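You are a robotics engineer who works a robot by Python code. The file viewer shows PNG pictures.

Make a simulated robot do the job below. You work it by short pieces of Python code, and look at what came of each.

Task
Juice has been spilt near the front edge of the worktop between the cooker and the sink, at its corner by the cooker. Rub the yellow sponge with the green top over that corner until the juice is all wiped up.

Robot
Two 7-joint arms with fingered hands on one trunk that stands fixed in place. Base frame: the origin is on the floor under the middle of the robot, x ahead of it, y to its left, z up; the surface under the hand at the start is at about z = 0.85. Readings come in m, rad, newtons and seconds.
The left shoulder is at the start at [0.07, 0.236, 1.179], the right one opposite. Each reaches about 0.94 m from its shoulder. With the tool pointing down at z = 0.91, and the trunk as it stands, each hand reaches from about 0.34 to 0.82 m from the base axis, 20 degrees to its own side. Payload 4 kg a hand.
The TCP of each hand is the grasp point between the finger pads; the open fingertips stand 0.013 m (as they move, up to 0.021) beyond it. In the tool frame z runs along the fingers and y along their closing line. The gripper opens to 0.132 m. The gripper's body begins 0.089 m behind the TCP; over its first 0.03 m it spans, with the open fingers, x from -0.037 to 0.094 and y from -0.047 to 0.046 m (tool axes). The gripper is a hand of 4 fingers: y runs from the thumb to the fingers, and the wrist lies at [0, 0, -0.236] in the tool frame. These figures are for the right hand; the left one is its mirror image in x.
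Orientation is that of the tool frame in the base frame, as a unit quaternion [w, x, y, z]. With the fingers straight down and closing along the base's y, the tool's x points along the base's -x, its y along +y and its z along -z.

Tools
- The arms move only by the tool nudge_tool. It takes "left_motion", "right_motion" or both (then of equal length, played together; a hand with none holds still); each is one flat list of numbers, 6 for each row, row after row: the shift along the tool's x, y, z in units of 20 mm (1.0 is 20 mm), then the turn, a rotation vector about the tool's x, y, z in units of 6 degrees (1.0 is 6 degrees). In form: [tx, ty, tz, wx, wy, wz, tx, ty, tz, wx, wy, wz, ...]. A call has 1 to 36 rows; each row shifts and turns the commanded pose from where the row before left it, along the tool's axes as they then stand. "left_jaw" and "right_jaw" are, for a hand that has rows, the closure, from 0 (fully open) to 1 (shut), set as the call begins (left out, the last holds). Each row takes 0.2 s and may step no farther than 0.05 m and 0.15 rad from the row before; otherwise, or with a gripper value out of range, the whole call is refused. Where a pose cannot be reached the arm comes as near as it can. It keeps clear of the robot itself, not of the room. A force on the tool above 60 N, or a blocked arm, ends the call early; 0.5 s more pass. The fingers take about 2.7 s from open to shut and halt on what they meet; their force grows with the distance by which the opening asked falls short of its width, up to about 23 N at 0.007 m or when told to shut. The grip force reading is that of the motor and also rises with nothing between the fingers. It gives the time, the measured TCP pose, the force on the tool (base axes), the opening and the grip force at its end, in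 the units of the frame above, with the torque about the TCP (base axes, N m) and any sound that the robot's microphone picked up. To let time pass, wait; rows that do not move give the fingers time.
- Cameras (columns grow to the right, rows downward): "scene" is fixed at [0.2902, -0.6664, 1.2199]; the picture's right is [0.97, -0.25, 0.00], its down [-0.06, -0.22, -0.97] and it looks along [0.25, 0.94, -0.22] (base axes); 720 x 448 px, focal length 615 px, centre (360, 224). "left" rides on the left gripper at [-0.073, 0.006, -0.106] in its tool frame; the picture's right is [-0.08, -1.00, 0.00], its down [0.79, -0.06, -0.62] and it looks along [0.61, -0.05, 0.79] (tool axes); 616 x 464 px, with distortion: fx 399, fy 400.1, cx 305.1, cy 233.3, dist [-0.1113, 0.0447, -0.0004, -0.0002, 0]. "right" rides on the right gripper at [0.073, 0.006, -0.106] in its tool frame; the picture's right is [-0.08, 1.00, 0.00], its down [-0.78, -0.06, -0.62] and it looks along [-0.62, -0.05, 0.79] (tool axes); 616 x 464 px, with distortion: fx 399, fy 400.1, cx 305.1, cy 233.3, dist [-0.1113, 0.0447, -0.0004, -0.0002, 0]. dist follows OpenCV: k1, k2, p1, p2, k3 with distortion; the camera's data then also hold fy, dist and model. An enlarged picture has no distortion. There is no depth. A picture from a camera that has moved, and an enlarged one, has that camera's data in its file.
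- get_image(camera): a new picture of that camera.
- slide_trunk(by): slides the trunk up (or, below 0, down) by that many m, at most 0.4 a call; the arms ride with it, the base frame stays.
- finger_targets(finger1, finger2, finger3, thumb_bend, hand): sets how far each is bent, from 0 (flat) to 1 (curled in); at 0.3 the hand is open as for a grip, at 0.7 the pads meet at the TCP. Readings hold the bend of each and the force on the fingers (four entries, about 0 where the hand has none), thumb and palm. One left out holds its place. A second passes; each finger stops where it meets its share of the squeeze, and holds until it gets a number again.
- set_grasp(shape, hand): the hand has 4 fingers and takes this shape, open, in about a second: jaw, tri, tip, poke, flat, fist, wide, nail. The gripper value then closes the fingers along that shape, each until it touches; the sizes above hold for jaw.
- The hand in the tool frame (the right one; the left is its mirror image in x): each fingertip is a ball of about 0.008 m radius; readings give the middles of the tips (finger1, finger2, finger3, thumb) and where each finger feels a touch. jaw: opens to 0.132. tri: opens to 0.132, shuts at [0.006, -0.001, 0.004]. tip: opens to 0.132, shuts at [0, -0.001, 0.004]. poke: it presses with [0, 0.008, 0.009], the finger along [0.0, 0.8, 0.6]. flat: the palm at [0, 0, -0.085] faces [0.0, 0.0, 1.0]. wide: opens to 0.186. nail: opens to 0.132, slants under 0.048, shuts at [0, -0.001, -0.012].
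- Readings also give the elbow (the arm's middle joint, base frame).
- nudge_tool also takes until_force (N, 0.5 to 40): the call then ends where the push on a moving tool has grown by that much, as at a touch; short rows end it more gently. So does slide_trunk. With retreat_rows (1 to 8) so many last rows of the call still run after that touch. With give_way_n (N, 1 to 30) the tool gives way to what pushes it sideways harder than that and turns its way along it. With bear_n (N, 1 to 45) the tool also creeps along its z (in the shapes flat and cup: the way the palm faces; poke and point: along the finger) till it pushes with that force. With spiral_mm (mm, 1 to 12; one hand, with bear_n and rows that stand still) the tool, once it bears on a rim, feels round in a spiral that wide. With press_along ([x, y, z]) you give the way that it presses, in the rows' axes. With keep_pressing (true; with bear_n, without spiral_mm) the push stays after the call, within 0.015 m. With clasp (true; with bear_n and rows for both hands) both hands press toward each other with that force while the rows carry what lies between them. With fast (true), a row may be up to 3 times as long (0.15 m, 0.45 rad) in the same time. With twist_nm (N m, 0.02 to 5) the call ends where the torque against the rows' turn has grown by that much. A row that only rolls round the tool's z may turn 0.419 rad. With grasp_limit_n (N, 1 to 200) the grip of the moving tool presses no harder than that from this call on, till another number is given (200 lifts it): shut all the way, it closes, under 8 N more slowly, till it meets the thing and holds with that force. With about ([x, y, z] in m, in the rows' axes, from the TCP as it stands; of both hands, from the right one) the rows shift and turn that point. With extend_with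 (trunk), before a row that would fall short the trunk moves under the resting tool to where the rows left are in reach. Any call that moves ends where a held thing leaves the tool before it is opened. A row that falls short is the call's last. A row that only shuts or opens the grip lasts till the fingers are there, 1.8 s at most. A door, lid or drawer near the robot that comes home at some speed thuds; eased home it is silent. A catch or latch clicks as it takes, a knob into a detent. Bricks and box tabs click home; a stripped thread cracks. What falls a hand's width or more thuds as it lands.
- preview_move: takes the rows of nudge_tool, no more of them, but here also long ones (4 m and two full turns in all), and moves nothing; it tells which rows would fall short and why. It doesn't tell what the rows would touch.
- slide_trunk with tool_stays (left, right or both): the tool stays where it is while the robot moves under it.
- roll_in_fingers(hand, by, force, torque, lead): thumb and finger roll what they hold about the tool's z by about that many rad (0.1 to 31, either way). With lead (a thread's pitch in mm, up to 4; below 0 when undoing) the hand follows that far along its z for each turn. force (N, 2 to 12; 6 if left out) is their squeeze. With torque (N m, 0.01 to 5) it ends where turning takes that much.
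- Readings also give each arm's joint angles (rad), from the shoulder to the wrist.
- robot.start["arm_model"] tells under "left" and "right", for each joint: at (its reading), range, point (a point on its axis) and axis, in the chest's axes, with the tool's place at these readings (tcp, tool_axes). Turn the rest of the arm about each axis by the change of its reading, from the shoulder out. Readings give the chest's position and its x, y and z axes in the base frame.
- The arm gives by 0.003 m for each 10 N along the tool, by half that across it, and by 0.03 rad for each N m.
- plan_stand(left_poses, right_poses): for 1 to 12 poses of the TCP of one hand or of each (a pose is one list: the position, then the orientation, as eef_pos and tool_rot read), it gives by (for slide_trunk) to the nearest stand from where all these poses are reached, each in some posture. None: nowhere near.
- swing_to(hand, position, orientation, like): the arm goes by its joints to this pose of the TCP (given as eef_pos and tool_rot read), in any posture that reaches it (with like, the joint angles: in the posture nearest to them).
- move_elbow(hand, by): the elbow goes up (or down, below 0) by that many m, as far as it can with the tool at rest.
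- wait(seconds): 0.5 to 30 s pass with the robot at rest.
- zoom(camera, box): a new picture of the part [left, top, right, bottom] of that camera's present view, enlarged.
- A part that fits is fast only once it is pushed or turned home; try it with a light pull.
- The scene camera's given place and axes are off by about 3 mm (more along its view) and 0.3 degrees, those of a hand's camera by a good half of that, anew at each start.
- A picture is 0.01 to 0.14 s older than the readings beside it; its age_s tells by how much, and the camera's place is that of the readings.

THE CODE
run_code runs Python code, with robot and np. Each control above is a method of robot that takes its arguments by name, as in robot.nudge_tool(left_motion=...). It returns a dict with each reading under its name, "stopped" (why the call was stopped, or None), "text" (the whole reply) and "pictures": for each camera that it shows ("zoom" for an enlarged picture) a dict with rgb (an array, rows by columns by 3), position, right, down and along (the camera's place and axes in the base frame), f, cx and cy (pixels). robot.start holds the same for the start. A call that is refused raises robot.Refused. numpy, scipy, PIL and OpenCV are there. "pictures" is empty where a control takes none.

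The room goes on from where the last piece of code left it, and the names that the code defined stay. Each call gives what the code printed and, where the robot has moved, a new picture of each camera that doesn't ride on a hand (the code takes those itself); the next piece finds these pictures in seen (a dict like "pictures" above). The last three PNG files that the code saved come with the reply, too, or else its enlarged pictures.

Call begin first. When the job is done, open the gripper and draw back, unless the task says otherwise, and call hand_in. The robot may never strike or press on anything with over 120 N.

Request:
begin()

```text
The code runs in /workdir/runs/start0.
time_s: 0.0
left_eef_pos: [0.5828, 0.3339, 1.1497]
left_tool_rot: [-0.001, 0.001, 1.0, -0.001]
left_contact_force: [0.5, -0.3, -0.5]
left_torque: [0.0, 0.01, -0.02]
left_width: 0.1317
left_finger_force: 0.0
left_shape: jaw
left_bend: [0.3, 0.3, 0.3, 0.3]
left_finger forces: [0.0, 0.0, 0.0, 0.1, 0.1, 0.1]
left_fingertips: [[-0.0235, 0.0736, 0.0052], [0.0003, 0.0738, 0.0048], [0.0238, 0.074, 0.0047], [0.0001, -0.0757, 0.0043]]
left_joint angles: [2.517, 0.415, -2.555, 1.258, -1.461, 0.927, -2.688]
left_elbow: [0.2815, 0.3602, 1.427]
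right_eef_pos: [0.548, -0.1112, 1.1552]
right_tool_rot: [-0.001, 0.0, 1.0, -0.001]
right_contact_force: [-1.1, 0.6, -0.5]
right_torque: [-0.01, 0.03, -0.03]
right_width: 0.1317
right_finger_force: 0.1
right_shape: jaw
right_bend: [0.3, 0.3, 0.3, 0.3]
right_finger forces: [0.0, 0.0, 0.1, 0.0, 0.0, 0.0]
right_fingertips: [[0.0232, 0.0736, 0.0051], [0.0001, 0.0744, 0.0054], [-0.0233, 0.0742, 0.0049], [-0.0002, -0.0746, 0.0035]]
right_joint angles: [2.459, 0.215, -2.138, 1.4, -1.461, 0.895, 0.977]
right_elbow: [0.3023, -0.2855, 1.4392]
trunk travel left (down, up): [-0.659, 0.281]
chest position: [0.0047, 0.0002, 1.1793]
chest axes: [[1.0, -0.0002, -0.0038], [0.0002, 1.0, -0.0007], [0.0038, 0.0007, 1.0]]
at 0 s; pictures: scene
```

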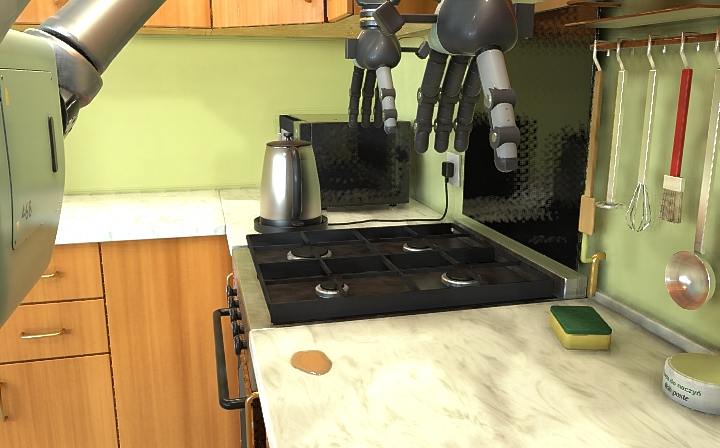

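```python
from PIL import Image
import json
def save(p,name):
    Image.fromarray(np.asarray(p['rgb']).astype(np.uint8)).save(name)
print(robot.start.keys())
r=robot.get_image(camera='right'); pr=r['pictures']['right']; save(pr,'r0.png')
print({k:v for k,v in pr.items() if k!='rgb'})
r=robot.get_image(camera='left'); pl=r['pictures']['left']; save(pl,'l0.png')
print({k:v for k,v in pl.items() if k!='rgb'})
r=robot.zoom(camera='scene',box=[230,280,720,448]); save(r['pictures']['zoom'],'z0.png')
print({k:v for k,v in r['pictures']['zoom'].items() if k!='rgb'})
ps=robot.start['pictures']['scene']
print({k:v for k,v in ps.items() if k!='rgb'})
print(robot.start['arm_model'])
```

```text
dict_keys(['stopped', 'text', 'time_s', 'left_eef_pos', 'left_tool_rot', 'left_contact_force', 'left_torque', 'left_width', 'left_finger_force', 'left_shape', 'left_bend', 'left_finger forces', 'left_fingertips', 'left_joint angles', 'left_elbow', 'right_eef_pos', 'right_tool_rot', 'right_contact_force', 'right_torque', 'right_width', 'right_finger_force', 'right_shape', 'right_bend', 'right_finger forces', 'right_fingertips', 'right_joint angles', 'right_elbow', 'trunk travel left (down, up)', 'chest position', 'chest axes', 'pictures', 'arm_model'])
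{'position': array([ 0.4748, -0.1055,  1.2615]), 'right': array([ 0.0803,  0.9967, -0.0013]), 'down': array([ 0.7844, -0.0625,  0.6171]), 'along': array([ 0.615 , -0.0506, -0.7869]), 'f': 399.0, 'cx': 305.1, 'cy': 233.3, 'fy': 400.1, 'dist': array([-0.1113,  0.0447, -0.0004, -0.0002,  0.    ]), 'model': 'radial', 'age_s': 0.112}
{'position': array([0.6556, 0.3385, 1.2564]), 'right': array([ 7.760e-02, -9.969e-01,  6.000e-04]), 'down': array([-0.7866, -0.0609,  0.6145]), 'along': array([-0.6126, -0.0482, -0.7889]), 'f': 399.0, 'cx': 305.1, 'cy': 233.3, 'fy': 400.1, 'dist': array([-0.1113,  0.0447, -0.0004, -0.0002,  0.    ]), 'model': 'radial', 'age_s': 0.117}
{'position': array([ 0.2902, -0.6664,  1.2199]), 'right': array([ 0.9672, -0.2541,  0.    ]), 'down': array([-0.057 , -0.217 , -0.9745]), 'along': array([ 0.2477,  0.9425, -0.2243]), 'f': 904.3, 'cx': 191.0, 'cy': 118.9, 'age_s': 0.116}
{'position': array([ 0.2902, -0.6664,  1.2199]), 'right': array([ 0.9672, -0.2541,  0.    ]), 'down': array([-0.057 , -0.217 , -0.9745]), 'along': array([ 0.2477,  0.9425, -0.2243]), 'f': 615.4, 'cx': 360.0, 'cy': 224.0, 'age_s': 0.116}
{'left': {'at': [2.51746, 0.41574, -2.55429, 1.25803, -1.46154, 0.9259, -2.68763], 'range': [[-1.15192, 2.96706], [-0.40143, 2.56563], [-2.56563, 2.56563], [0.03491, 2.51327], [-1.46608, 1.46608], [-2.00713, 2.00713], [-3.00197, 3.00197]], 'point': [[0.0656, 0.1615, 0.0006], [0.0656, 0.2347, 0.0007], [0.121, 0.2767, 0.0783], [0.2756, 0.3589, 0.2499], [0.5448, 0.2755, 0.2587], [0.5727, 0.3319, 0.2118], [0.5731, 0.3319, 0.1568]], 'axis': [[0.0, -1.0, -0.0007], [-0.8137, -0.0004, 0.5813], [-0.5318, -0.4033, -0.7447], [0.2554, 0.762, -0.5951], [-0.2575, -0.5396, -0.8015], [-0.8985, 0.439, -0.0069], [-0.0079, -0.0006, 1.0]], 'slides': [False, False, False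, False, False, False, False], 'tcp': [0.5746, 0.332, -0.0246], 'tool_axes': [[-1.0, 0.0004, -0.0079], [0.0004, 1.0, 0.0006], [0.0079, 0.0006, -1.0]]}, 'right': {'at': [2.46004, 0.21468, -2.13873, 1.39958, -1.46084, 0.89466, 0.97669], 'range': [[-1.15192, 2.96706], [-0.40143, 2.56563], [-2.56563, 2.56563], [0.03491, 2.51327], [-1.46608, 1.46608], [-2.00713, 2.00713], [-3.00197, 3.00197]], 'point': [[0.0656, -0.1631, 0.0004], [0.0656, -0.2363, 0.0004], [0.1294, -0.2586, 0.0797], [0.2951, -0.2847, 0.2585], [0.4872, -0.0784, 0.2651], [0.5382, -0.1127, 0.2163], [0.5386, -0.1127, 0.1613]], 'axis': [[0.0, -1.0, -0.0007], [0.779, 0.0004, -0.6271], [0.6127, -0.2136, 0.7609], [-0.5848, 0.5251, 0.6183], [0.5131, -0.3508, 0.7833], [0.5603, 0.8283, 0.0039], [0.0066, 0.0002, -1.0]], 'slides': [False, False, False, False, False, False, False], 'tcp': [0.5398, -0.1127, -0.0201], 'tool_axes': [[-1.0, 0.0007, -0.0066], [0.0007, 1.0, 0.0002], [0.0066, 0.0002, -1.0]]}}
at 0 s; pictures: r0.png, l0.png, z0.png
```

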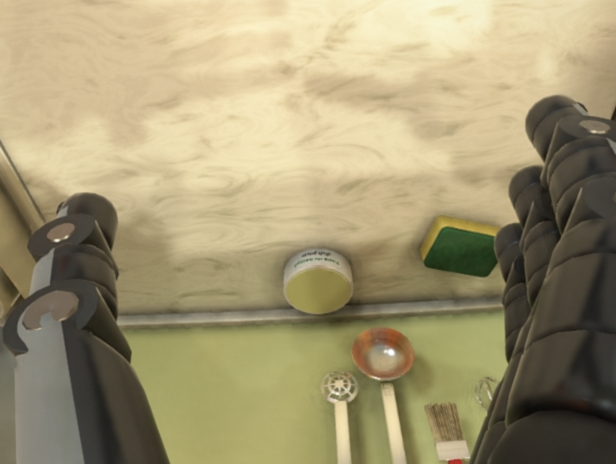

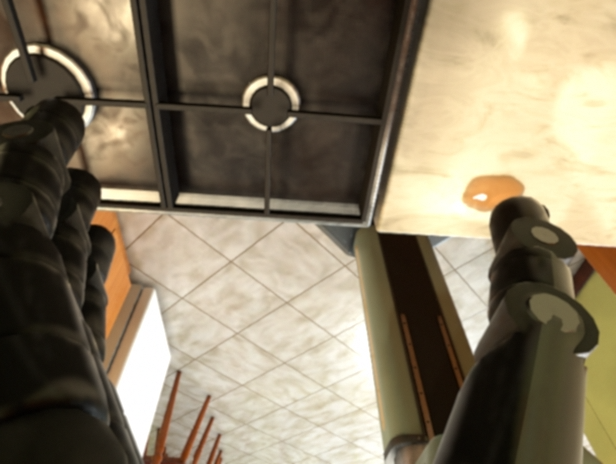

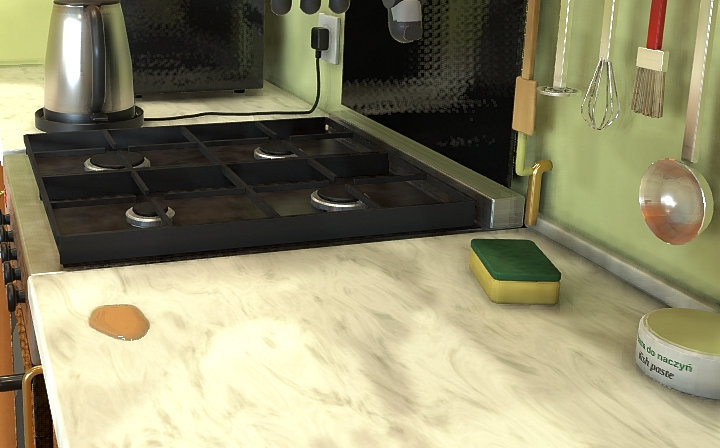

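```python
import cv2
from scipy.spatial.transform import Rotation as Rot
def ray(p,u,v):
    fx=p['f']; fy=p.get('fy',fx)
    if 'dist' in p and p['dist'] is not None:
        K=np.array([[fx,0,p['cx']],[0,fy,p['cy']],[0,0,1.]])
        x,y=cv2.undistortPoints(np.array([[[u,v]]],float),K,np.array(p['dist'],float))[0,0]
    else:
        x,y=(u-p['cx'])/fx,(v-p['cy'])/fy
    d=np.array(p['right'])*x+np.array(p['down'])*y+np.array(p['along'])
    return np.array(p['position']),d/np.linalg.norm(d)
def onz(p,u,v,z):
    o,d=ray(p,u,v); return o+d*(z-o[2])/d[2]
def tri(*obs):
    A=np.zeros((3,3));b=np.zeros(3)
    rs=[ray(*o) for o in obs]
    for o,d in rs:
        M=np.eye(3)-np.outer(d,d);A+=M;b+=M@o
    X=np.linalg.solve(A,b)
    return X,[np.linalg.norm(np.cross(X-o,d)) for o,d in rs]
def proj(p,X):
    X=np.array(X)-p['position']; x,y,z=X@p['right'],X@p['down'],X@p['along']
    x/=z;y/=z
    if 'dist' in p:
        k1,k2,p1,p2,k3=p['dist']; r2=x*x+y*y; s=1+k1*r2+k2*r2*r2
        x,y=x*s,y*s
    return np.array([p['cx']+p['f']*x,p['cy']+p.get('fy',p['f'])*y])
np.set_printoptions(precision=4,suppress=True)
print('juice',tri((ps,311,362),(pl,493,192)))
print('corner',tri((ps,250,330),(pl,377,231)))
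print(onz(ps,311,362,.85),onz(pl,493,192,.85))
r=robot.zoom(camera='scene',box=[520,285,640,360]); zs=r['pictures']['zoom']; save(zs,'z1.png')
r=robot.zoom(camera='right',box=[400,190,520,290]); zr=r['pictures']['zoom']; save(zr,'z2.png')
r=robot.zoom(camera='scene',box=[240,315,380,402]); zj=r['pictures']['zoom']; save(zj,'z3.png')
```

```text
juice (array([0.4219, 0.0911, 0.8525]), [np.float64(0.0008739311891252162), np.float64(0.0008739311891251947)])
corner (array([0.3518, 0.2223, 0.8526]), [np.float64(0.0009443566309882647), np.float64(0.0009443566309881824)])
[0.4221 0.0971 0.85  ] [0.4214 0.0894 0.85  ]
at 0 s; pictures: z1.png, z2.png, z3.png
```

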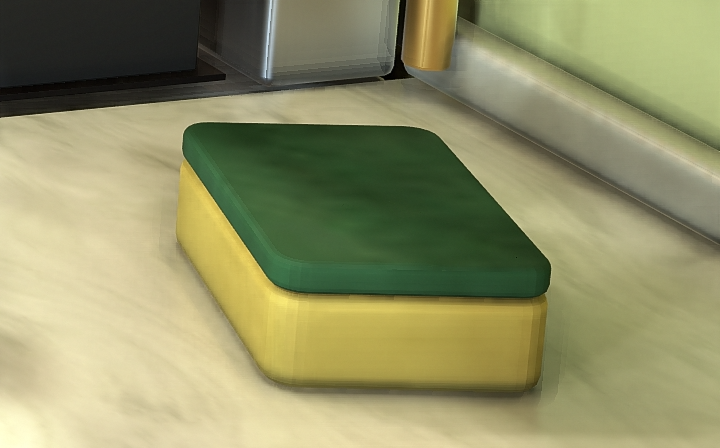

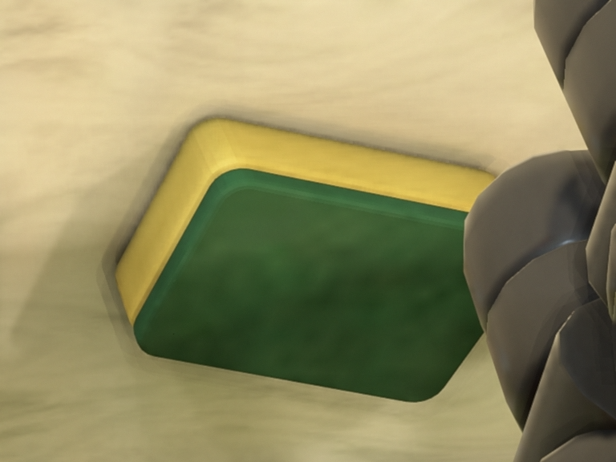

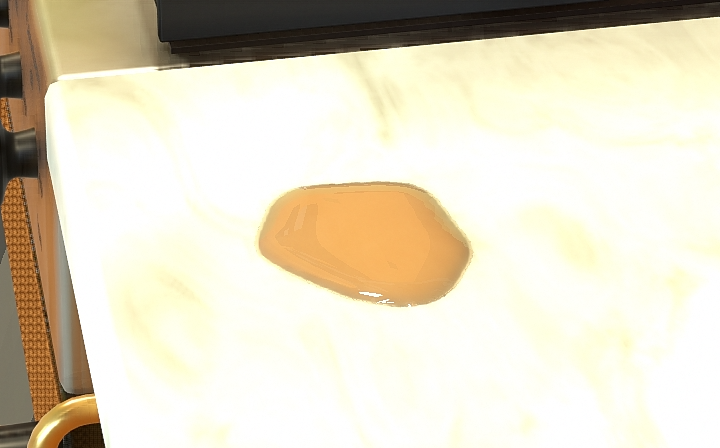

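```python
# top corners of sponge (virtual sharp corners)
print('near-left top',tri((zs,275,260),(zr,222,183)))
print('near-right top',tri((zs,560,265),(zr,125,350)))
print('far-right top',tri((zs,425,127),(zr,433,406)))
for z in (0.878,0.882,0.886):
    print(z,[onz(zs,u,v,z) for u,v in [(275,260),(560,265),(425,127),(176,121)]])
print('bottom',[onz(zs,u,v,.851) for u,v in [(272,388),(545,395),(177,240)]])
print('bottom',[onz(zr,u,v,.851) for u,v in [(205,115),(110,280),(497,175)]])
print('juice',[onz(zj,u,v,.852) for u,v in [(258,245),(275,200),(305,185),(380,182),(425,190),(472,248),(455,285),(415,305),(350,297)]])
print('juice L',[onz(pl,u,v,.852) for u,v in [(463,197),(472,178),(490,175),(515,177),(524,188),(480,211)]])
print('front edge',[onz(ps,u,v,.852) for u,v in [(250,330),(268,447)]], 'side edge',[onz(ps,u,v,.852) for u,v in [(272,328),(590,298)]])
print('tub',onz(pr,318,289,.895),tri((pr,318,289),(ps,708,367)))
print('ladle',tri((pr,383,354),(ps,690,280)))
print('back edge',onz(pr,200,314,.852),onz(pr,480,299,.852), onz(ps,595,300,.852),onz(ps,690,352,.852))
```

```text
near-left top (array([0.7725, 0.0357, 0.8872]), [np.float64(0.001994691046912855), np.float64(0.001994691046912658)])
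near-right top (array([0.8333, 0.0163, 0.8867]), [np.float64(0.0005491106953036076), np.float64(0.0005491106953036495)])
far-right top (array([0.8635, 0.1094, 0.8845]), [np.float64(0.0017073057973324532), np.float64(0.0017073057973324291)])
0.878 [array([0.7826, 0.0534, 0.878 ]), array([0.8464, 0.0335, 0.878 ]), array([0.8716, 0.1226, 0.878 ]), array([0.8108, 0.1431, 0.878 ])]
0.882 [array([0.7768, 0.045 , 0.882 ]), array([0.8399, 0.0253, 0.882 ]), array([0.8648, 0.1133, 0.882 ]), array([0.8047, 0.1336, 0.882 ])]
0.886 [array([0.7711, 0.0366, 0.886 ]), array([0.8334, 0.0171, 0.886 ]), array([0.858 , 0.1041, 0.886 ]), array([0.7987, 0.1242, 0.886 ])]
bottom [array([0.7765, 0.0417, 0.851 ]), array([0.8366, 0.0219, 0.851 ]), array([0.8044, 0.1286, 0.851 ])]
bottom [array([0.7791, 0.0411, 0.851 ]), array([0.8387, 0.0204, 0.851 ]), array([0.8072, 0.1277, 0.851 ])]
juice [array([0.3939, 0.0984, 0.852 ]), array([0.4024, 0.1245, 0.852 ]), array([0.4118, 0.1319, 0.852 ]), array([0.432 , 0.1286, 0.852 ]), array([0.4429, 0.1205, 0.852 ]), array([0.4478, 0.0824, 0.852 ]), array([0.4391, 0.0628, 0.852 ]), array([0.4271, 0.0545, 0.852 ]), array([0.4121, 0.063 , 0.852 ])]
juice L [array([0.4122, 0.126 , 0.852 ]), array([0.4392, 0.1234, 0.852 ]), array([0.4451, 0.1029, 0.852 ]), array([0.4453, 0.071 , 0.852 ]), array([0.4316, 0.0535, 0.852 ]), array([0.3938, 0.0973, 0.852 ])]
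front edge [array([0.3512, 0.2254, 0.852 ]), array([ 0.3427, -0.0918,  0.852 ])] side edge [array([0.3846, 0.2247, 0.852 ]), array([0.9391, 0.2186, 0.852 ])]
tub [ 0.855  -0.1196  0.895 ] (array([ 0.8603, -0.1199,  0.8905]), [np.float64(0.0004671667506054529), np.float64(0.0004671667506057855)])
ladle (array([ 0.8935, -0.0438,  0.9728]), [np.float64(0.0009489162084958659), np.float64(0.0009489162084959425)])
back edge [ 0.9421 -0.3095  0.852 ] [0.9438 0.1259 0.852 ] [0.9414 0.2075 0.852 ] [ 0.9403 -0.0106  0.852 ]
at 0 s; pictures: none, as the robot has not moved
```

```python
def quat(R):
    q=Rot.from_matrix(R).as_quat(); return [q[3],q[0],q[1],q[2]]
def mat(q): return Rot.from_quat([q[1],q[2],q[3],q[0]]).as_matrix()
def frame(ydir_deg,tilt_deg=0):
    # tool y horizontal at heading ydir; tilt about tool y; for left hand with y ~ -Y: tool x ~ +X; positive tilt points fingers to tool +x
    a=np.radians(ydir_deg); y=np.array([np.cos(a),np.sin(a),0]); z=np.array([0,0,-1.]); x=np.cross(y,z)
    R=np.c_[x,y,z]
    return R@Rot.from_rotvec([0,np.radians(tilt_deg),0]).as_matrix()
SP=np.array([0.821,0.075]); yaw=-107.8
print(frame(yaw,20))
for t in (0,8,12,15,18,21,25,30):
    R=frame(yaw,t)
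    try:
        r=robot.plan_stand(left_poses=[[*SP,0.878,*quat(R)],[SP[0]-0.02,SP[1],0.93,*quat(R)]])
        print(t,r['text'])
    except robot.Refused as e: print(t,'ref',e)
print('brush',tri((pr,441,408),(ps,671,221)))
print('whisk',tri((pr,487,380),(ps,638,231)))
print('other',onz(ps,608,206,1.03))
r=robot.zoom(camera='scene',box=[360,0,720,224]); save(r['pictures']['zoom'],'z1.png')
```

```text
[[ 0.8947 -0.3057  0.3256]
 [-0.2873 -0.9521 -0.1046]
 [ 0.342   0.     -0.9397]]
0 by: None
8 by: None
12 by: None
15 by: None
18 by: None
21 by: None
25 by: -0.1
30 by: 0.0
brush (array([0.9059, 0.0129, 1.0389]), [np.float64(0.0024442371098639406), np.float64(0.0024442371098638313)])
whisk (array([0.9057, 0.0749, 1.0095]), [np.float64(0.0014217156097264937), np.float64(0.0014217156097264)])
other [0.9101 0.1546 1.03  ]
at 0 s; pictures: scene, z1.png
```

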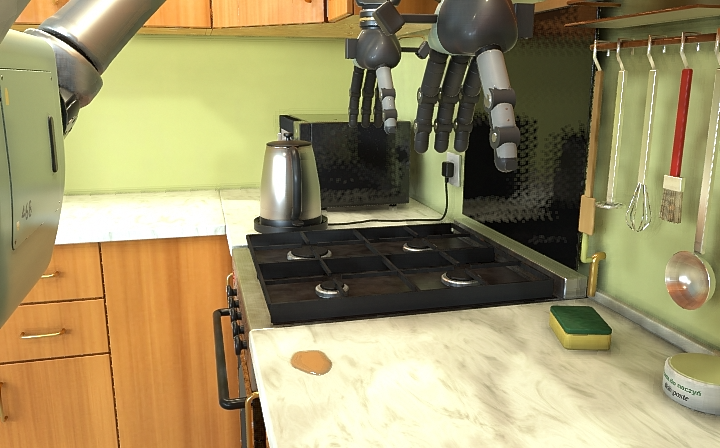

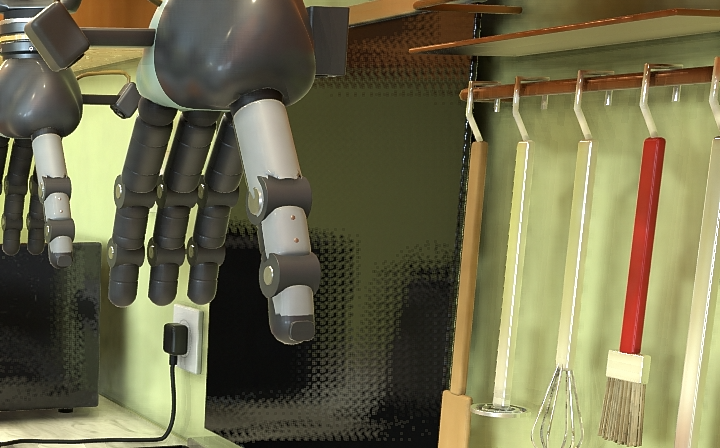

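```python
state={'last':robot.start}
def upd(r):
    if 'left_eef_pos' in r: state['last']=r
    return r
def pose(h):
    r=state['last']; return np.array(r[h+'_eef_pos'],float),mat(r[h+'_tool_rot'])
def rows_between(p0,R0,p1,R1,step=0.03,astep=0.10,n=None):
    rv=Rot.from_matrix(R0.T@R1).as_rotvec()
    if n is None: n=int(max(1,np.ceil(np.linalg.norm(p1-p0)/step),np.ceil(np.linalg.norm(rv)/astep)))
    out=[];R=R0.copy();d=(p1-p0)/n; dR=Rot.from_rotvec(rv/n).as_matrix()
    for i in range(n):
        out+=list(R.T@d/0.02)+list(rv/n/np.radians(6)); R=R@dR
    return [float(x) for x in out]
def path_rows(h,wps,step=0.03,astep=0.10):
    p,R=pose(h); out=[]
    for p1,R1 in wps:
        p1=np.array(p1,float); R1=R if R1 is None else R1
        out+=rows_between(p,R,p1,R1,step,astep); p,R=p1,R1
    return out
def show(r,h='left'):
    print('t',r['time_s'],'stopped',r['stopped'])
    for k in ('eef_pos','tool_rot','contact_force','torque','width','finger_force','finger forces','joint angles','elbow'):
        print('  ',k,r.get(h+'_'+k))
def go(h,wps,step=0.03,astep=0.10,quiet=False,**kw):
    rows=path_rows(h,wps,step,astep)
    r=upd(robot.nudge_tool(**{h+'_motion':rows},**kw))
    if not quiet: show(r,h)
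    return r
def prev(h,wps,step=0.05,astep=0.15):
    r=robot.preview_move(**{h+'_motion':path_rows(h,wps,step,astep)}); print(r['text']); return r
def snap(cam,name):
    p=robot.get_image(camera=cam)['pictures'][cam]; save(p,name); return p
def zm(cam,box,name):
    p=robot.zoom(camera=cam,box=box)['pictures']['zoom']; save(p,name); return p
p,R=pose('right')
go('right',[([0.53,-0.24,1.17],None)])
p,R=pose('left')
prev('left',[(p,frame(180-8,0)),(p,frame(yaw,0)),([0.70,0.13,1.03],frame(yaw,27)),([0.79,0.085,0.94],frame(yaw,27)),([0.818,0.076,0.882],frame(yaw,27))])
```

```text
t 2.2 stopped None
   eef_pos [0.5285, -0.2397, 1.1691]
   tool_rot [-0.001, 0.0, 1.0, -0.001]
   contact_force [-0.5, -0.1, -0.5]
   torque [0.01, -0.02, -0.02]
   width 0.1317
   finger_force 0.1
   finger forces [0.0, 0.0, 0.1, 0.0, 0.1, 0.0]
   joint angles [2.677, 0.391, -2.456, 1.576, -1.33, 0.97, 0.836]
   elbow [0.2371, -0.3487, 1.4632]
every row is in reach
left fingertips at the last pose, as now bent (base frame): [[0.779, 0.012, 0.867], [0.798, 0.006, 0.877], [0.817, -0.001, 0.888], [0.843, 0.149, 0.879]]
at 2 s; pictures: scene
```

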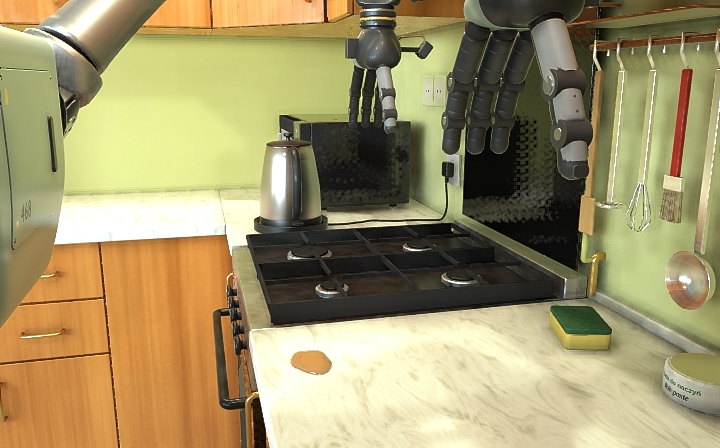

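```python
p,R=pose('left')
go('left',[(p,frame(172,0)),(p,frame(yaw,0))],astep=0.14)
go('left',[([0.72,0.11,1.02],frame(yaw,26))])
pl1=snap('left','l1.png')
r=upd(robot.set_grasp(shape='tri',hand='left')); print(r['left_fingertips'],r['left_bend'],r['left_width'])
pl2=snap('left','l2.png')
```

```text
t 6.9 stopped None
   eef_pos [0.5834, 0.3328, 1.1478]
   tool_rot [-0.001, 0.988, -0.155, 0.0]
   contact_force [0.0, 0.2, 0.7]
   torque [0.01, -0.01, 0.0]
   width 0.1317
   finger_force 0.0
   finger forces [0.0, 0.0, 0.0, 0.0, 0.0, 0.1]
   joint angles [2.506, 0.419, -2.536, 1.251, -1.482, 0.909, 0.134]
   elbow [0.2829, 0.3594, 1.4248]
t 10.1 stopped None
   eef_pos [0.7197, 0.1104, 1.0214]
   tool_rot [0.036, 0.963, -0.149, 0.223]
   contact_force [-0.1, -0.2, 0.2]
   torque [0.03, -0.01, -0.02]
   width 0.1317
   finger_force 0.1
   finger forces [0.1, 0.1, 0.0, 0.1, 0.0, 0.0]
   joint angles [2.128, 0.36, -2.135, 1.414, -0.946, 0.25, 0.82]
   elbow [0.3659, 0.3348, 1.343]
[[-0.0235, 0.0736, 0.0052], [0.0003, 0.0738, 0.0048], [0.023, 0.1009, -0.0109], [0.0003, -0.076, 0.0033]] [0.3, 0.3, 0.01, 0.27] 0.1318
at 11 s; pictures: scene, l1.png, l2.png
```

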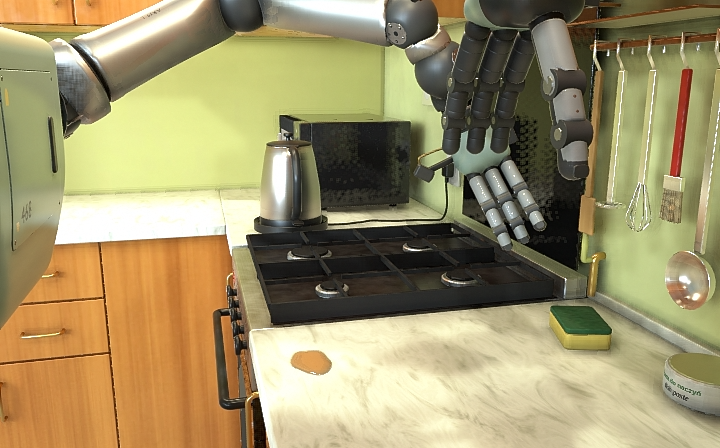

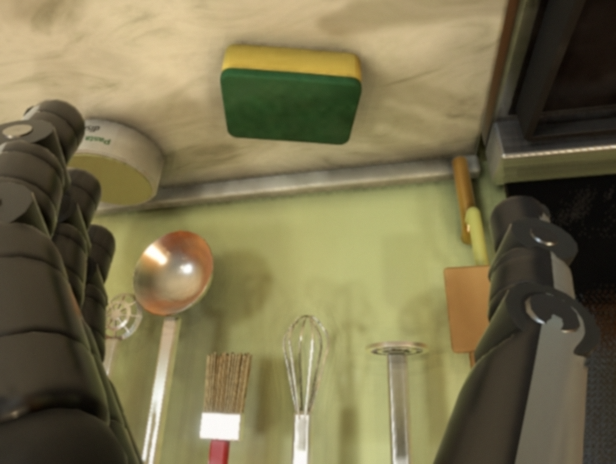

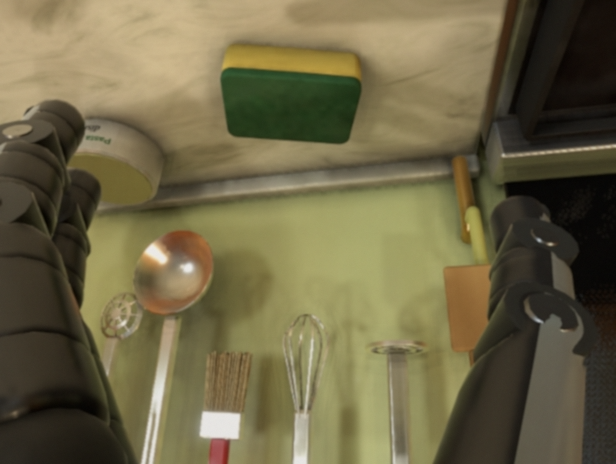

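```python
z=zm('left',[200,20,380,156],'z1.png')
for zz in (0.882,0.884,0.886):
    P=np.array([onz(pl2,u,v,zz) for u,v in [(220,71),(362,82),(348,144),(228,136)]]); print(zz,P,P.mean(0))
print('bottom',[onz(pl2,u,v,.851) for u,v in [(226,44),(359,54)]])
print(tri((pl2,220,71),(zs,275,260)),tri((pl2,362,82),(zs,176,121)),tri((pl2,348,144),(zs,425,127)),tri((pl2,228,136),(zs,560,265)))
print('ladle',tri((pl2,174,272),(ps,690,280)),'whisk',tri((pl2,306,315),(ps,638,231)))
for c in (0.15,0.3):
    r=upd(robot.nudge_tool(left_motion=[0]*6*4,left_jaw=c)); print(c,r['left_fingertips'],r['left_bend'],r['left_width'])
r=upd(robot.nudge_tool(left_motion=[0]*6*4,left_jaw=0.0)); print(r['left_fingertips'],r['left_bend'],r['left_width'])
```

```text
0.882 [[0.7718 0.0359 0.882 ]
 [0.8    0.1241 0.882 ]
 [0.8619 0.1058 0.882 ]
 [0.8338 0.0149 0.882 ]] [0.8169 0.0702 0.882 ]
0.884 [[0.7702 0.0369 0.884 ]
 [0.7981 0.1243 0.884 ]
 [0.8594 0.1061 0.884 ]
 [0.8316 0.0161 0.884 ]] [0.8148 0.0709 0.884 ]
0.886 [[0.7686 0.0379 0.886 ]
 [0.7962 0.1245 0.886 ]
 [0.8569 0.1064 0.886 ]
 [0.8294 0.0174 0.886 ]] [0.8128 0.0716 0.886 ]
bottom [array([0.7752, 0.0341, 0.851 ]), array([0.8029, 0.1228, 0.851 ])]
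(array([0.7705, 0.037 , 0.8852]), [np.float64(0.0009999049978440598), np.float64(0.0009999049978435606)]) (array([0.7979, 0.1242, 0.8854]), [np.float64(0.000899475981064394), np.float64(0.0008994759810645015)]) (array([0.8592, 0.1061, 0.8848]), [np.float64(0.0004516165446733457), np.float64(0.00045161654467329297)]) (array([0.8318, 0.0163, 0.8855]), [np.float64(0.001272451580098291), np.float64(0.0012724515800982424)])
ladle (array([ 0.8893, -0.0471,  0.9728]), [np.float64(0.0007339077781438287), np.float64(0.0007339077781441465)]) whisk (array([0.8982, 0.0674, 1.0097]), [np.float64(0.0009095408716847255), np.float64(0.0009095408716844506)])
0.15 [[-0.0221, 0.0633, 0.0053], [0.0, 0.0636, 0.0051], [0.0229, 0.1008, -0.0103], [0.0002, -0.0658, 0.0042]] [0.36, 0.36, 0.02, 0.36] 0.1106
0.3 [[-0.0231, 0.0536, 0.0048], [0.0, 0.0543, 0.0051], [0.0233, 0.1035, -0.0121], [0.0002, -0.0565, 0.0032]] [0.42, 0.42, 0.01, 0.42] 0.0916
[[-0.0229, 0.0742, 0.005], [-0.0001, 0.0742, 0.0053], [0.0233, 0.1035, -0.0121], [0.0, -0.0761, 0.0036]] [0.3, 0.3, 0.01, 0.3] 0.1317
at 16 s; pictures: scene, z1.png
```

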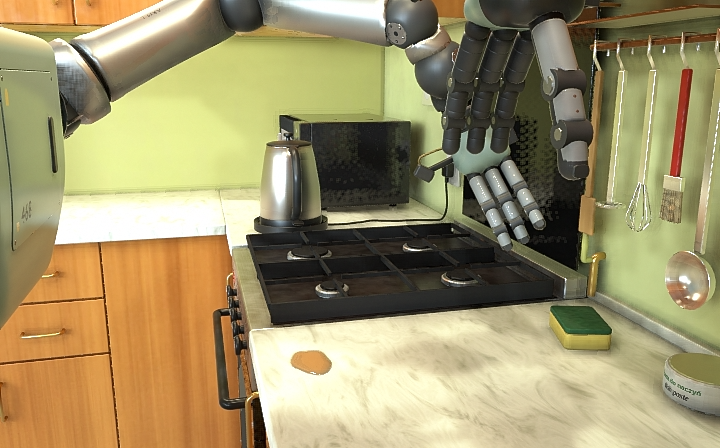

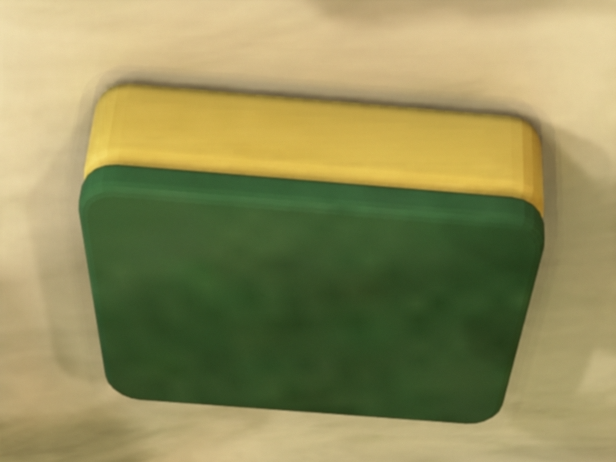

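```python
yaw=-107.3
SP=np.array([0.8165,0.0705])
Rg=frame(yaw,27)
G=np.array([SP[0]+0.002,SP[1]-0.0006,0.878])
prev('left',[(G-0.045*Rg[:,2],Rg),(G,Rg)])
go('left',[(G-0.045*Rg[:,2],Rg)],step=0.02)
pl3=snap('left','l1.png')
zm('scene',[480,230,680,354],'z1.png')
snap('right','r1.png');
```

```text
every row is in reach
left fingertips at the last pose, as now bent (base frame): [[0.779, 0.006, 0.864], [0.798, -0.001, 0.874], [0.802, -0.032, 0.899], [0.842, 0.143, 0.876]]
t 18.4 stopped None
   eef_pos [0.7985, 0.0763, 0.9185]
   tool_rot [0.032, 0.962, -0.148, 0.229]
   contact_force [0.9, 0.5, 0.6]
   torque [0.03, -0.02, -0.02]
   width 0.1317
   finger_force 0.2
   finger forces [0.0, 0.0, 0.0, 0.1, 0.0, 0.1]
   joint angles [1.847, 0.124, -2.192, 0.956, -0.82, 0.271, 0.707]
   elbow [0.4095, 0.251, 1.257]
at 18 s; pictures: scene, l1.png, z1.png, r1.png
```

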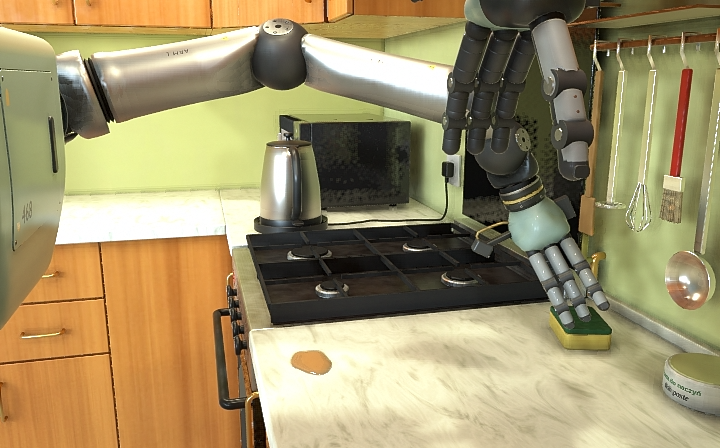

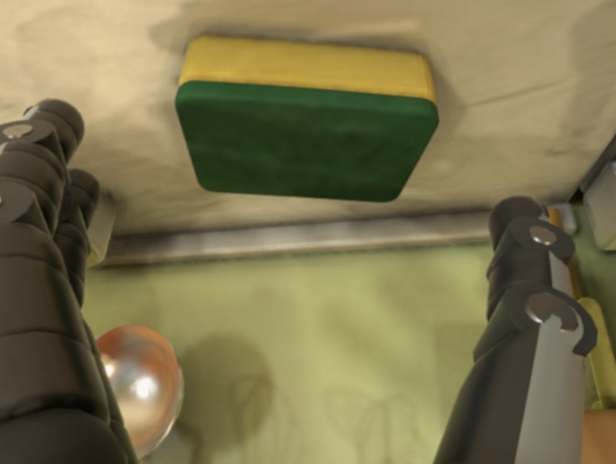

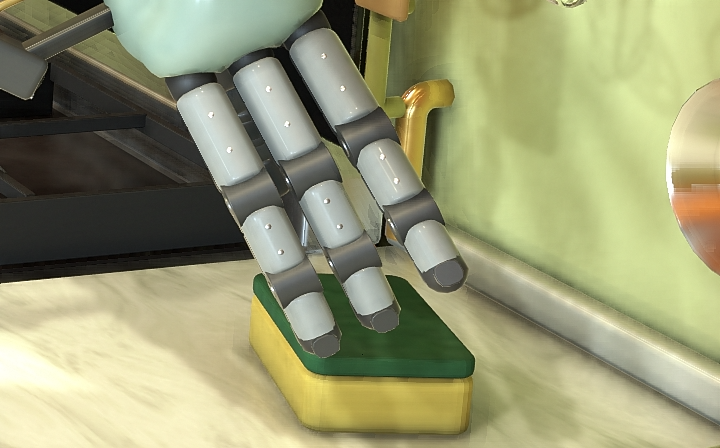

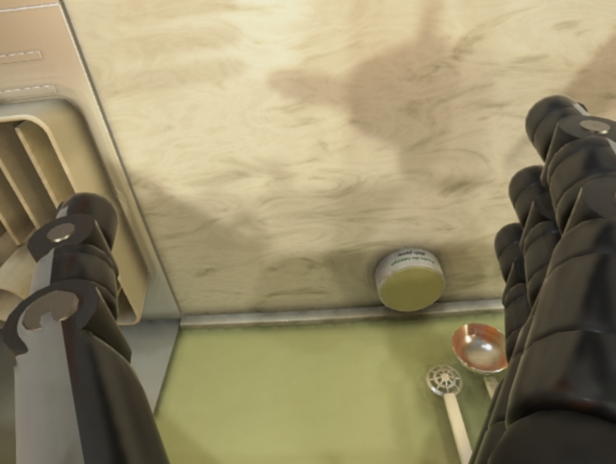

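```python
print(np.array([onz(pl3,u,v,.883) for u,v in [(174,86),(441,104),(394,203),(202,189)]]).mean(0))
r=go('left',[(G,Rg)],step=0.008,until_force=4)
zm('scene',[500,250,660,370],'z0.png')
if r['stopped'] is None:
    r=upd(robot.nudge_tool(left_motion=[0]*6*8,left_jaw=0.6,grasp_limit_n=10)); show(r); print(r['text'])
snap('left','l1.png')
zm('scene',[500,250,660,370],'z1.png');
```

```text
[0.8179 0.0705 0.883 ]
t 21.3 stopped None
   eef_pos [0.8196, 0.0686, 0.8781]
   tool_rot [0.037, 0.961, -0.146, 0.234]
   contact_force [0.1, 1.0, -0.2]
   torque [-0.01, -0.02, -0.03]
   width 0.1317
   finger_force 0.1
   finger forces [0.0, 0.1, 0.0, 0.1, 0.0, 0.0]
   joint angles [1.733, 0.04, -2.225, 0.757, -0.766, 0.314, 0.663]
   elbow [0.4175, 0.2252, 1.2183]
t 24.2 stopped None
   eef_pos [0.8196, 0.0698, 0.8806]
   tool_rot [0.037, 0.96, -0.147, 0.234]
   contact_force [0.5, 0.2, 3.0]
   torque [0.02, 0.0, 0.01]
   width 0.052
   finger_force 3.5
   finger forces [0.0, 0.0, 0.0, 0.0, 0.0, 0.0]
   joint angles [1.735, 0.04, -2.225, 0.757, -0.766, 0.316, 0.661]
   elbow [0.4142, 0.2278, 1.2181]
time_s: 24.2
left_eef_pos: [0.8196, 0.0698, 0.8806]
left_tool_rot: [0.037, 0.96, -0.147, 0.234]
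left_contact_force: [0.5, 0.2, 3.0]
left_mean force: [-0.03, -0.1, 1.07]
left_torque: [0.02, 0.0, 0.01]
left_width: 0.052
left_finger_force: 3.5
left_shape: tri
left_bend: [0.57, 0.57, 0.16, 0.52]
left_finger forces: [0.0, 0.0, 0.0, 0.0, 0.0, 0.0]
left_fingertips: [[-0.0231, 0.0303, 0.0049], [-0.0005, 0.0303, 0.0051], [0.0228, 0.0878, -0.001], [-0.0007, -0.0404, 0.0029]]
left_joint angles: [1.735, 0.04, -2.225, 0.757, -0.766, 0.316, 0.661]
left_elbow: [0.4142, 0.2278, 1.2181]
right_eef_pos: [0.5272, -0.2407, 1.1687]
right_tool_rot: [-0.001, 0.0, 1.0, 0.0]
right_contact_force: [-0.7, 1.1, -0.5]
right_mean force: [0.0, -0.06, 0.15]
right_torque: [0.01, 0.01, -0.02]
right_width: 0.1317
right_finger_force: 0.1
right_shape: jaw
right_bend: [0.3, 0.3, 0.3, 0.3]
right_finger forces: [0.0, 0.1, 0.1, 0.0, 0.1, 0.0]
right_fingertips: [[0.0232, 0.0736, 0.0051], [0.0001, 0.0744, 0.0054], [-0.0233, 0.0742, 0.0049], [-0.0002, -0.0746, 0.0035]]
right_joint angles: [2.681, 0.391, -2.456, 1.576, -1.332, 0.972, 0.836]
right_elbow: [0.2363, -0.3528, 1.4644]
left joints allow a turn about the tool's z of: [3.84, -5.585]
trunk travel left (down, up): [-0.659, 0.281]
chest position: [0.0038, -0.0011, 1.1786]
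chest axes: [[1.0, 0.0, -0.0038], [0.0, 1.0, 0.0007], [0.0038, -0.0007, 1.0]]
at 24 s; pictures: scene, z0.png, l1.png, z1.png
```

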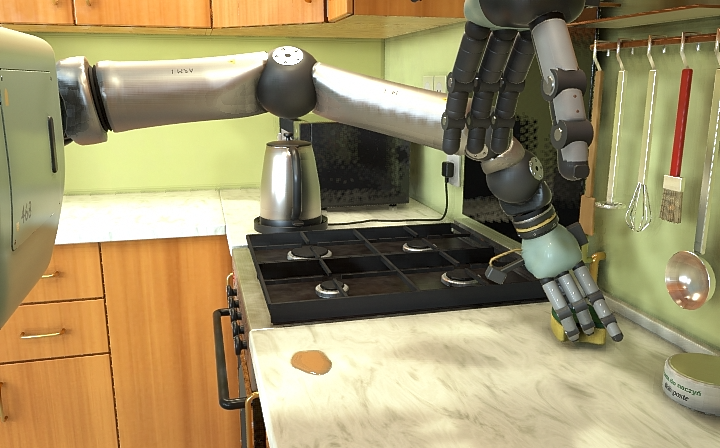

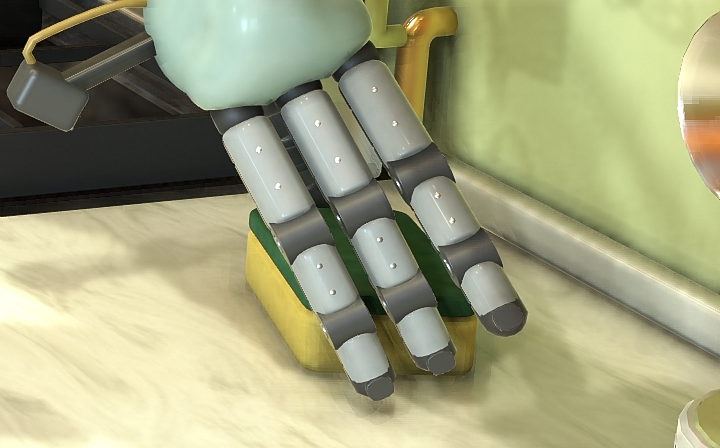

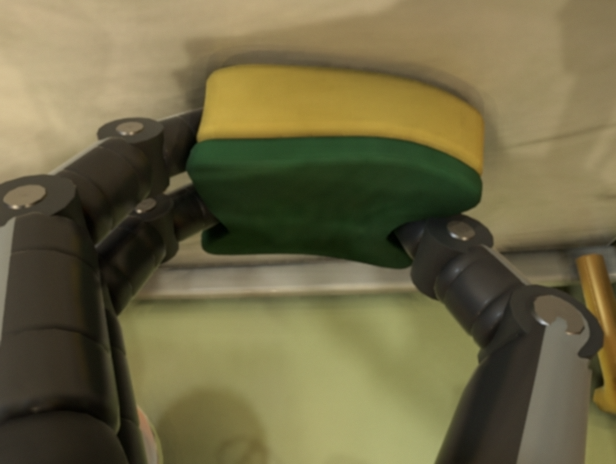

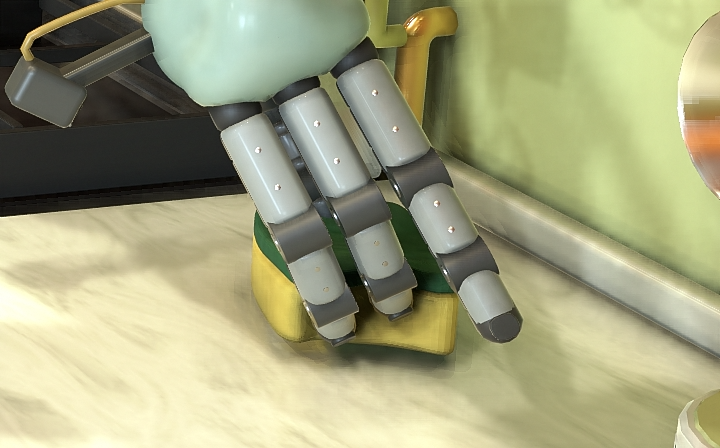

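```python
p,R=pose('left')
r=go('left',[(p+[-0.01,0.003,0.03],Rg),(p+[-0.04,0.01,0.05],Rg)],step=0.01)
snap('left','l1.png')
zm('scene',[460,220,660,370],'z1.png');
```

```text
t 26.3 stopped None
   eef_pos [0.7777, 0.0789, 0.928]
   tool_rot [0.035, 0.962, -0.144, 0.23]
   contact_force [-0.3, -0.1, -0.1]
   torque [-0.01, -0.02, -0.01]
   width 0.0538
   finger_force 1.1
   finger forces [0.0, 0.1, 0.0, 0.0, 0.0, 0.0]
   joint angles [1.876, 0.199, -2.135, 1.098, -0.859, 0.197, 0.731]
   elbow [0.4069, 0.2801, 1.2676]
at 26 s; pictures: scene, l1.png, z1.png
```

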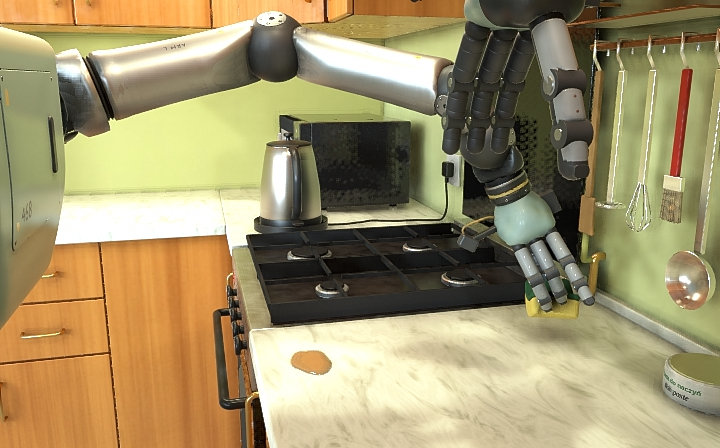

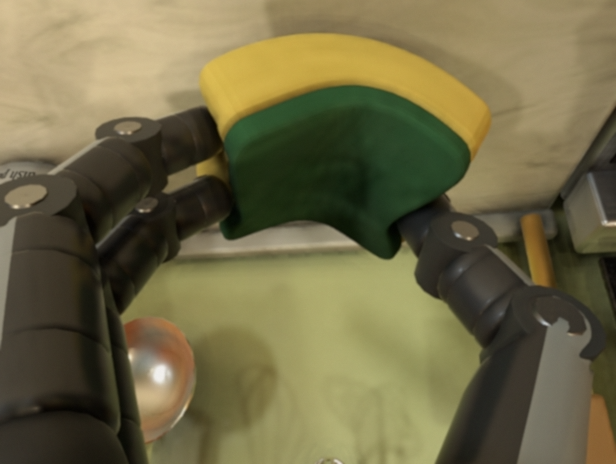

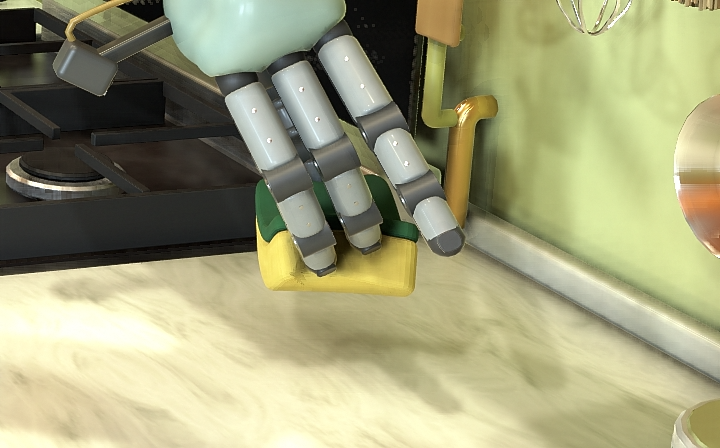

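```python
Rm=frame(-90,27)
r=go('left',[([0.74,0.08,0.912],Rg),([0.60,0.08,0.91],Rm)],step=0.015,astep=0.05)
snap('left','l0.png')
r=go('left',[([0.60,0.08,0.888],Rm)],step=0.006,until_force=3)
snap('left','l1.png')
zm('scene',[340,230,540,380],'z1.png');
```

```text
t 30.2 stopped None
   eef_pos [0.5996, 0.0807, 0.9099]
   tool_rot [-0.002, 0.972, -0.003, 0.235]
   contact_force [-0.4, -1.0, 0.2]
   torque [0.01, -0.05, -0.01]
   width 0.0531
   finger_force 2.5
   finger forces [0.0, 0.0, 0.0, 0.1, 0.0, 0.0]
   joint angles [1.965, 0.367, -2.026, 1.868, -1.127, -0.211, 1.464]
   elbow [0.3856, 0.3337, 1.297]
t 31.5 stopped None
   eef_pos [0.6015, 0.0796, 0.8898]
   tool_rot [-0.001, 0.972, 0.0, 0.234]
   contact_force [0.3, -0.2, 2.4]
   torque [0.05, 0.0, -0.02]
   width 0.0526
   finger_force 2.9
   finger forces [0.1, 0.1, 0.0, 0.0, 0.1, 0.0]
   joint angles [1.922, 0.358, -2.039, 1.85, -1.107, -0.248, 1.463]
   elbow [0.388, 0.3311, 1.2817]
at 32 s; pictures: scene, l0.png, l1.png, z1.png
```

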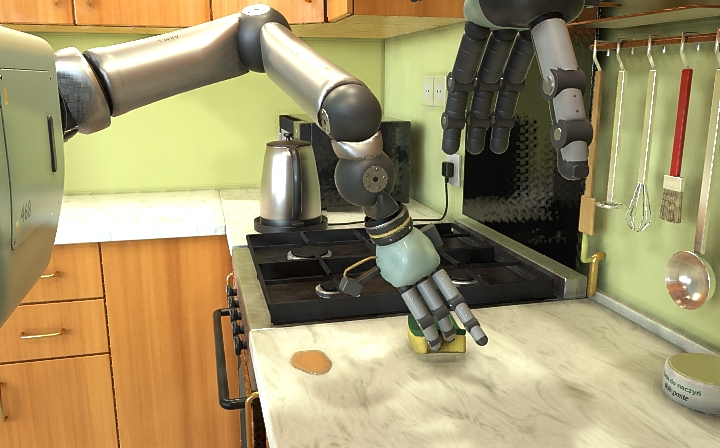

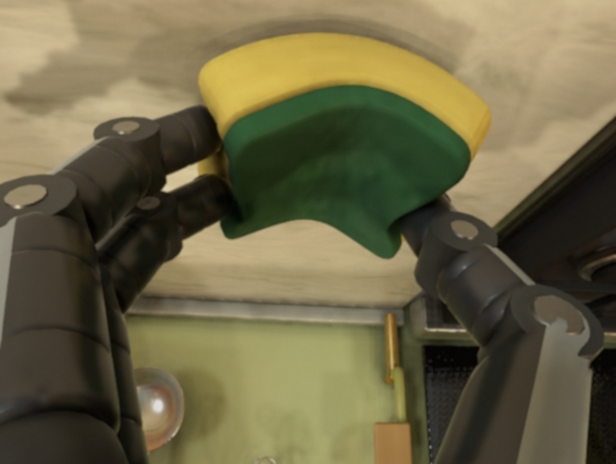

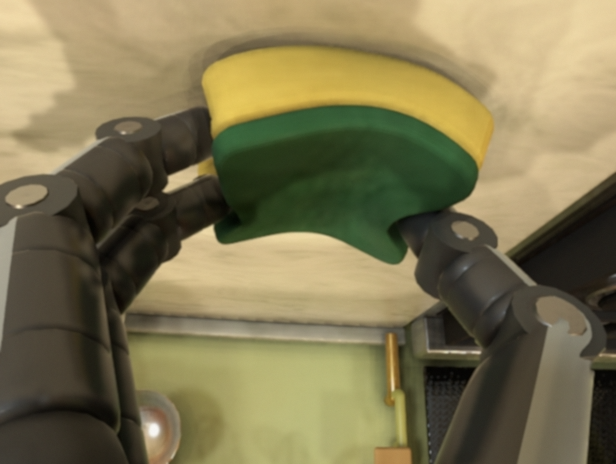

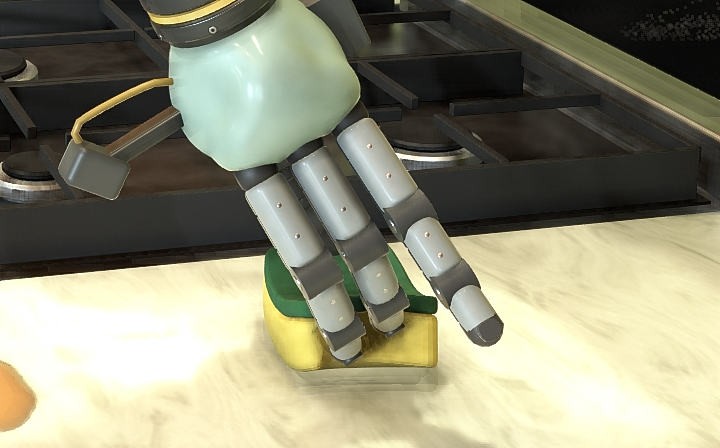

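```python
r=go('left',[([0.60,0.08,0.883],Rm)],step=0.002,left_jaw=0.42)
r=upd(robot.nudge_tool(left_motion=[0]*6*6,left_jaw=0.0)); show(r)
r=go('left',[([0.59,0.08,0.96],Rm)],step=0.02,quiet=True)
r=upd(robot.set_grasp(shape='jaw',hand='left'))
Rw=frame(180,0)
prev('left',[([0.60,0.08,0.97],Rw),([0.60,0.08,0.875],Rw),([0.385,0.09,0.875],Rw)])
r=go('left',[([0.60,0.08,0.97],Rw)],astep=0.12)
pl4=snap('left','l1.png')
zs4=zm('scene',[360,280,500,385],'z1.png');
```

```text
t 32.8 stopped None
   eef_pos [0.5996, 0.08, 0.8814]
   tool_rot [0.003, 0.973, 0.001, 0.231]
   contact_force [-0.4, 0.8, 1.0]
   torque [-0.01, 0.01, 0.0]
   width 0.0788
   finger_force 10.2
   finger forces [0.1, 0.0, 0.0, 0.1, 0.0, 0.0]
   joint angles [1.908, 0.367, -2.042, 1.854, -1.094, -0.26, 1.459]
   elbow [0.3916, 0.334, 1.2755]
t 35.0 stopped None
   eef_pos [0.5996, 0.0801, 0.8812]
   tool_rot [0.004, 0.973, 0.001, 0.231]
   contact_force [-1.2, -0.6, -0.3]
   torque [0.02, -0.02, 0.01]
   width 0.1319
   finger_force 0.0
   finger forces [0.1, 0.0, 0.1, 0.1, 0.0, 0.0]
   joint angles [1.908, 0.367, -2.042, 1.854, -1.093, -0.258, 1.457]
   elbow [0.3902, 0.3342, 1.2789]
every row is in reach
left fingertips at the last pose, as now bent (base frame): [[0.31, 0.111, 0.868], [0.311, 0.088, 0.869], [0.313, 0.065, 0.866], [0.461, 0.088, 0.872]]
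t 40.4 stopped None
   eef_pos [0.6003, 0.0768, 0.9708]
   tool_rot [-0.004, 0.709, -0.705, 0.002]
   contact_force [0.2, 0.1, -1.1]
   torque [0.02, 0.01, -0.03]
   width 0.1319
   finger_force 0.0
   finger forces [0.0, 0.0, 0.1, 0.1, 0.0, 0.0]
   joint angles [2.15, 0.157, -2.224, 1.429, -1.107, 0.628, -0.332]
   elbow [0.3724, 0.2649, 1.353]
at 40 s; pictures: scene, l1.png, z1.png
```

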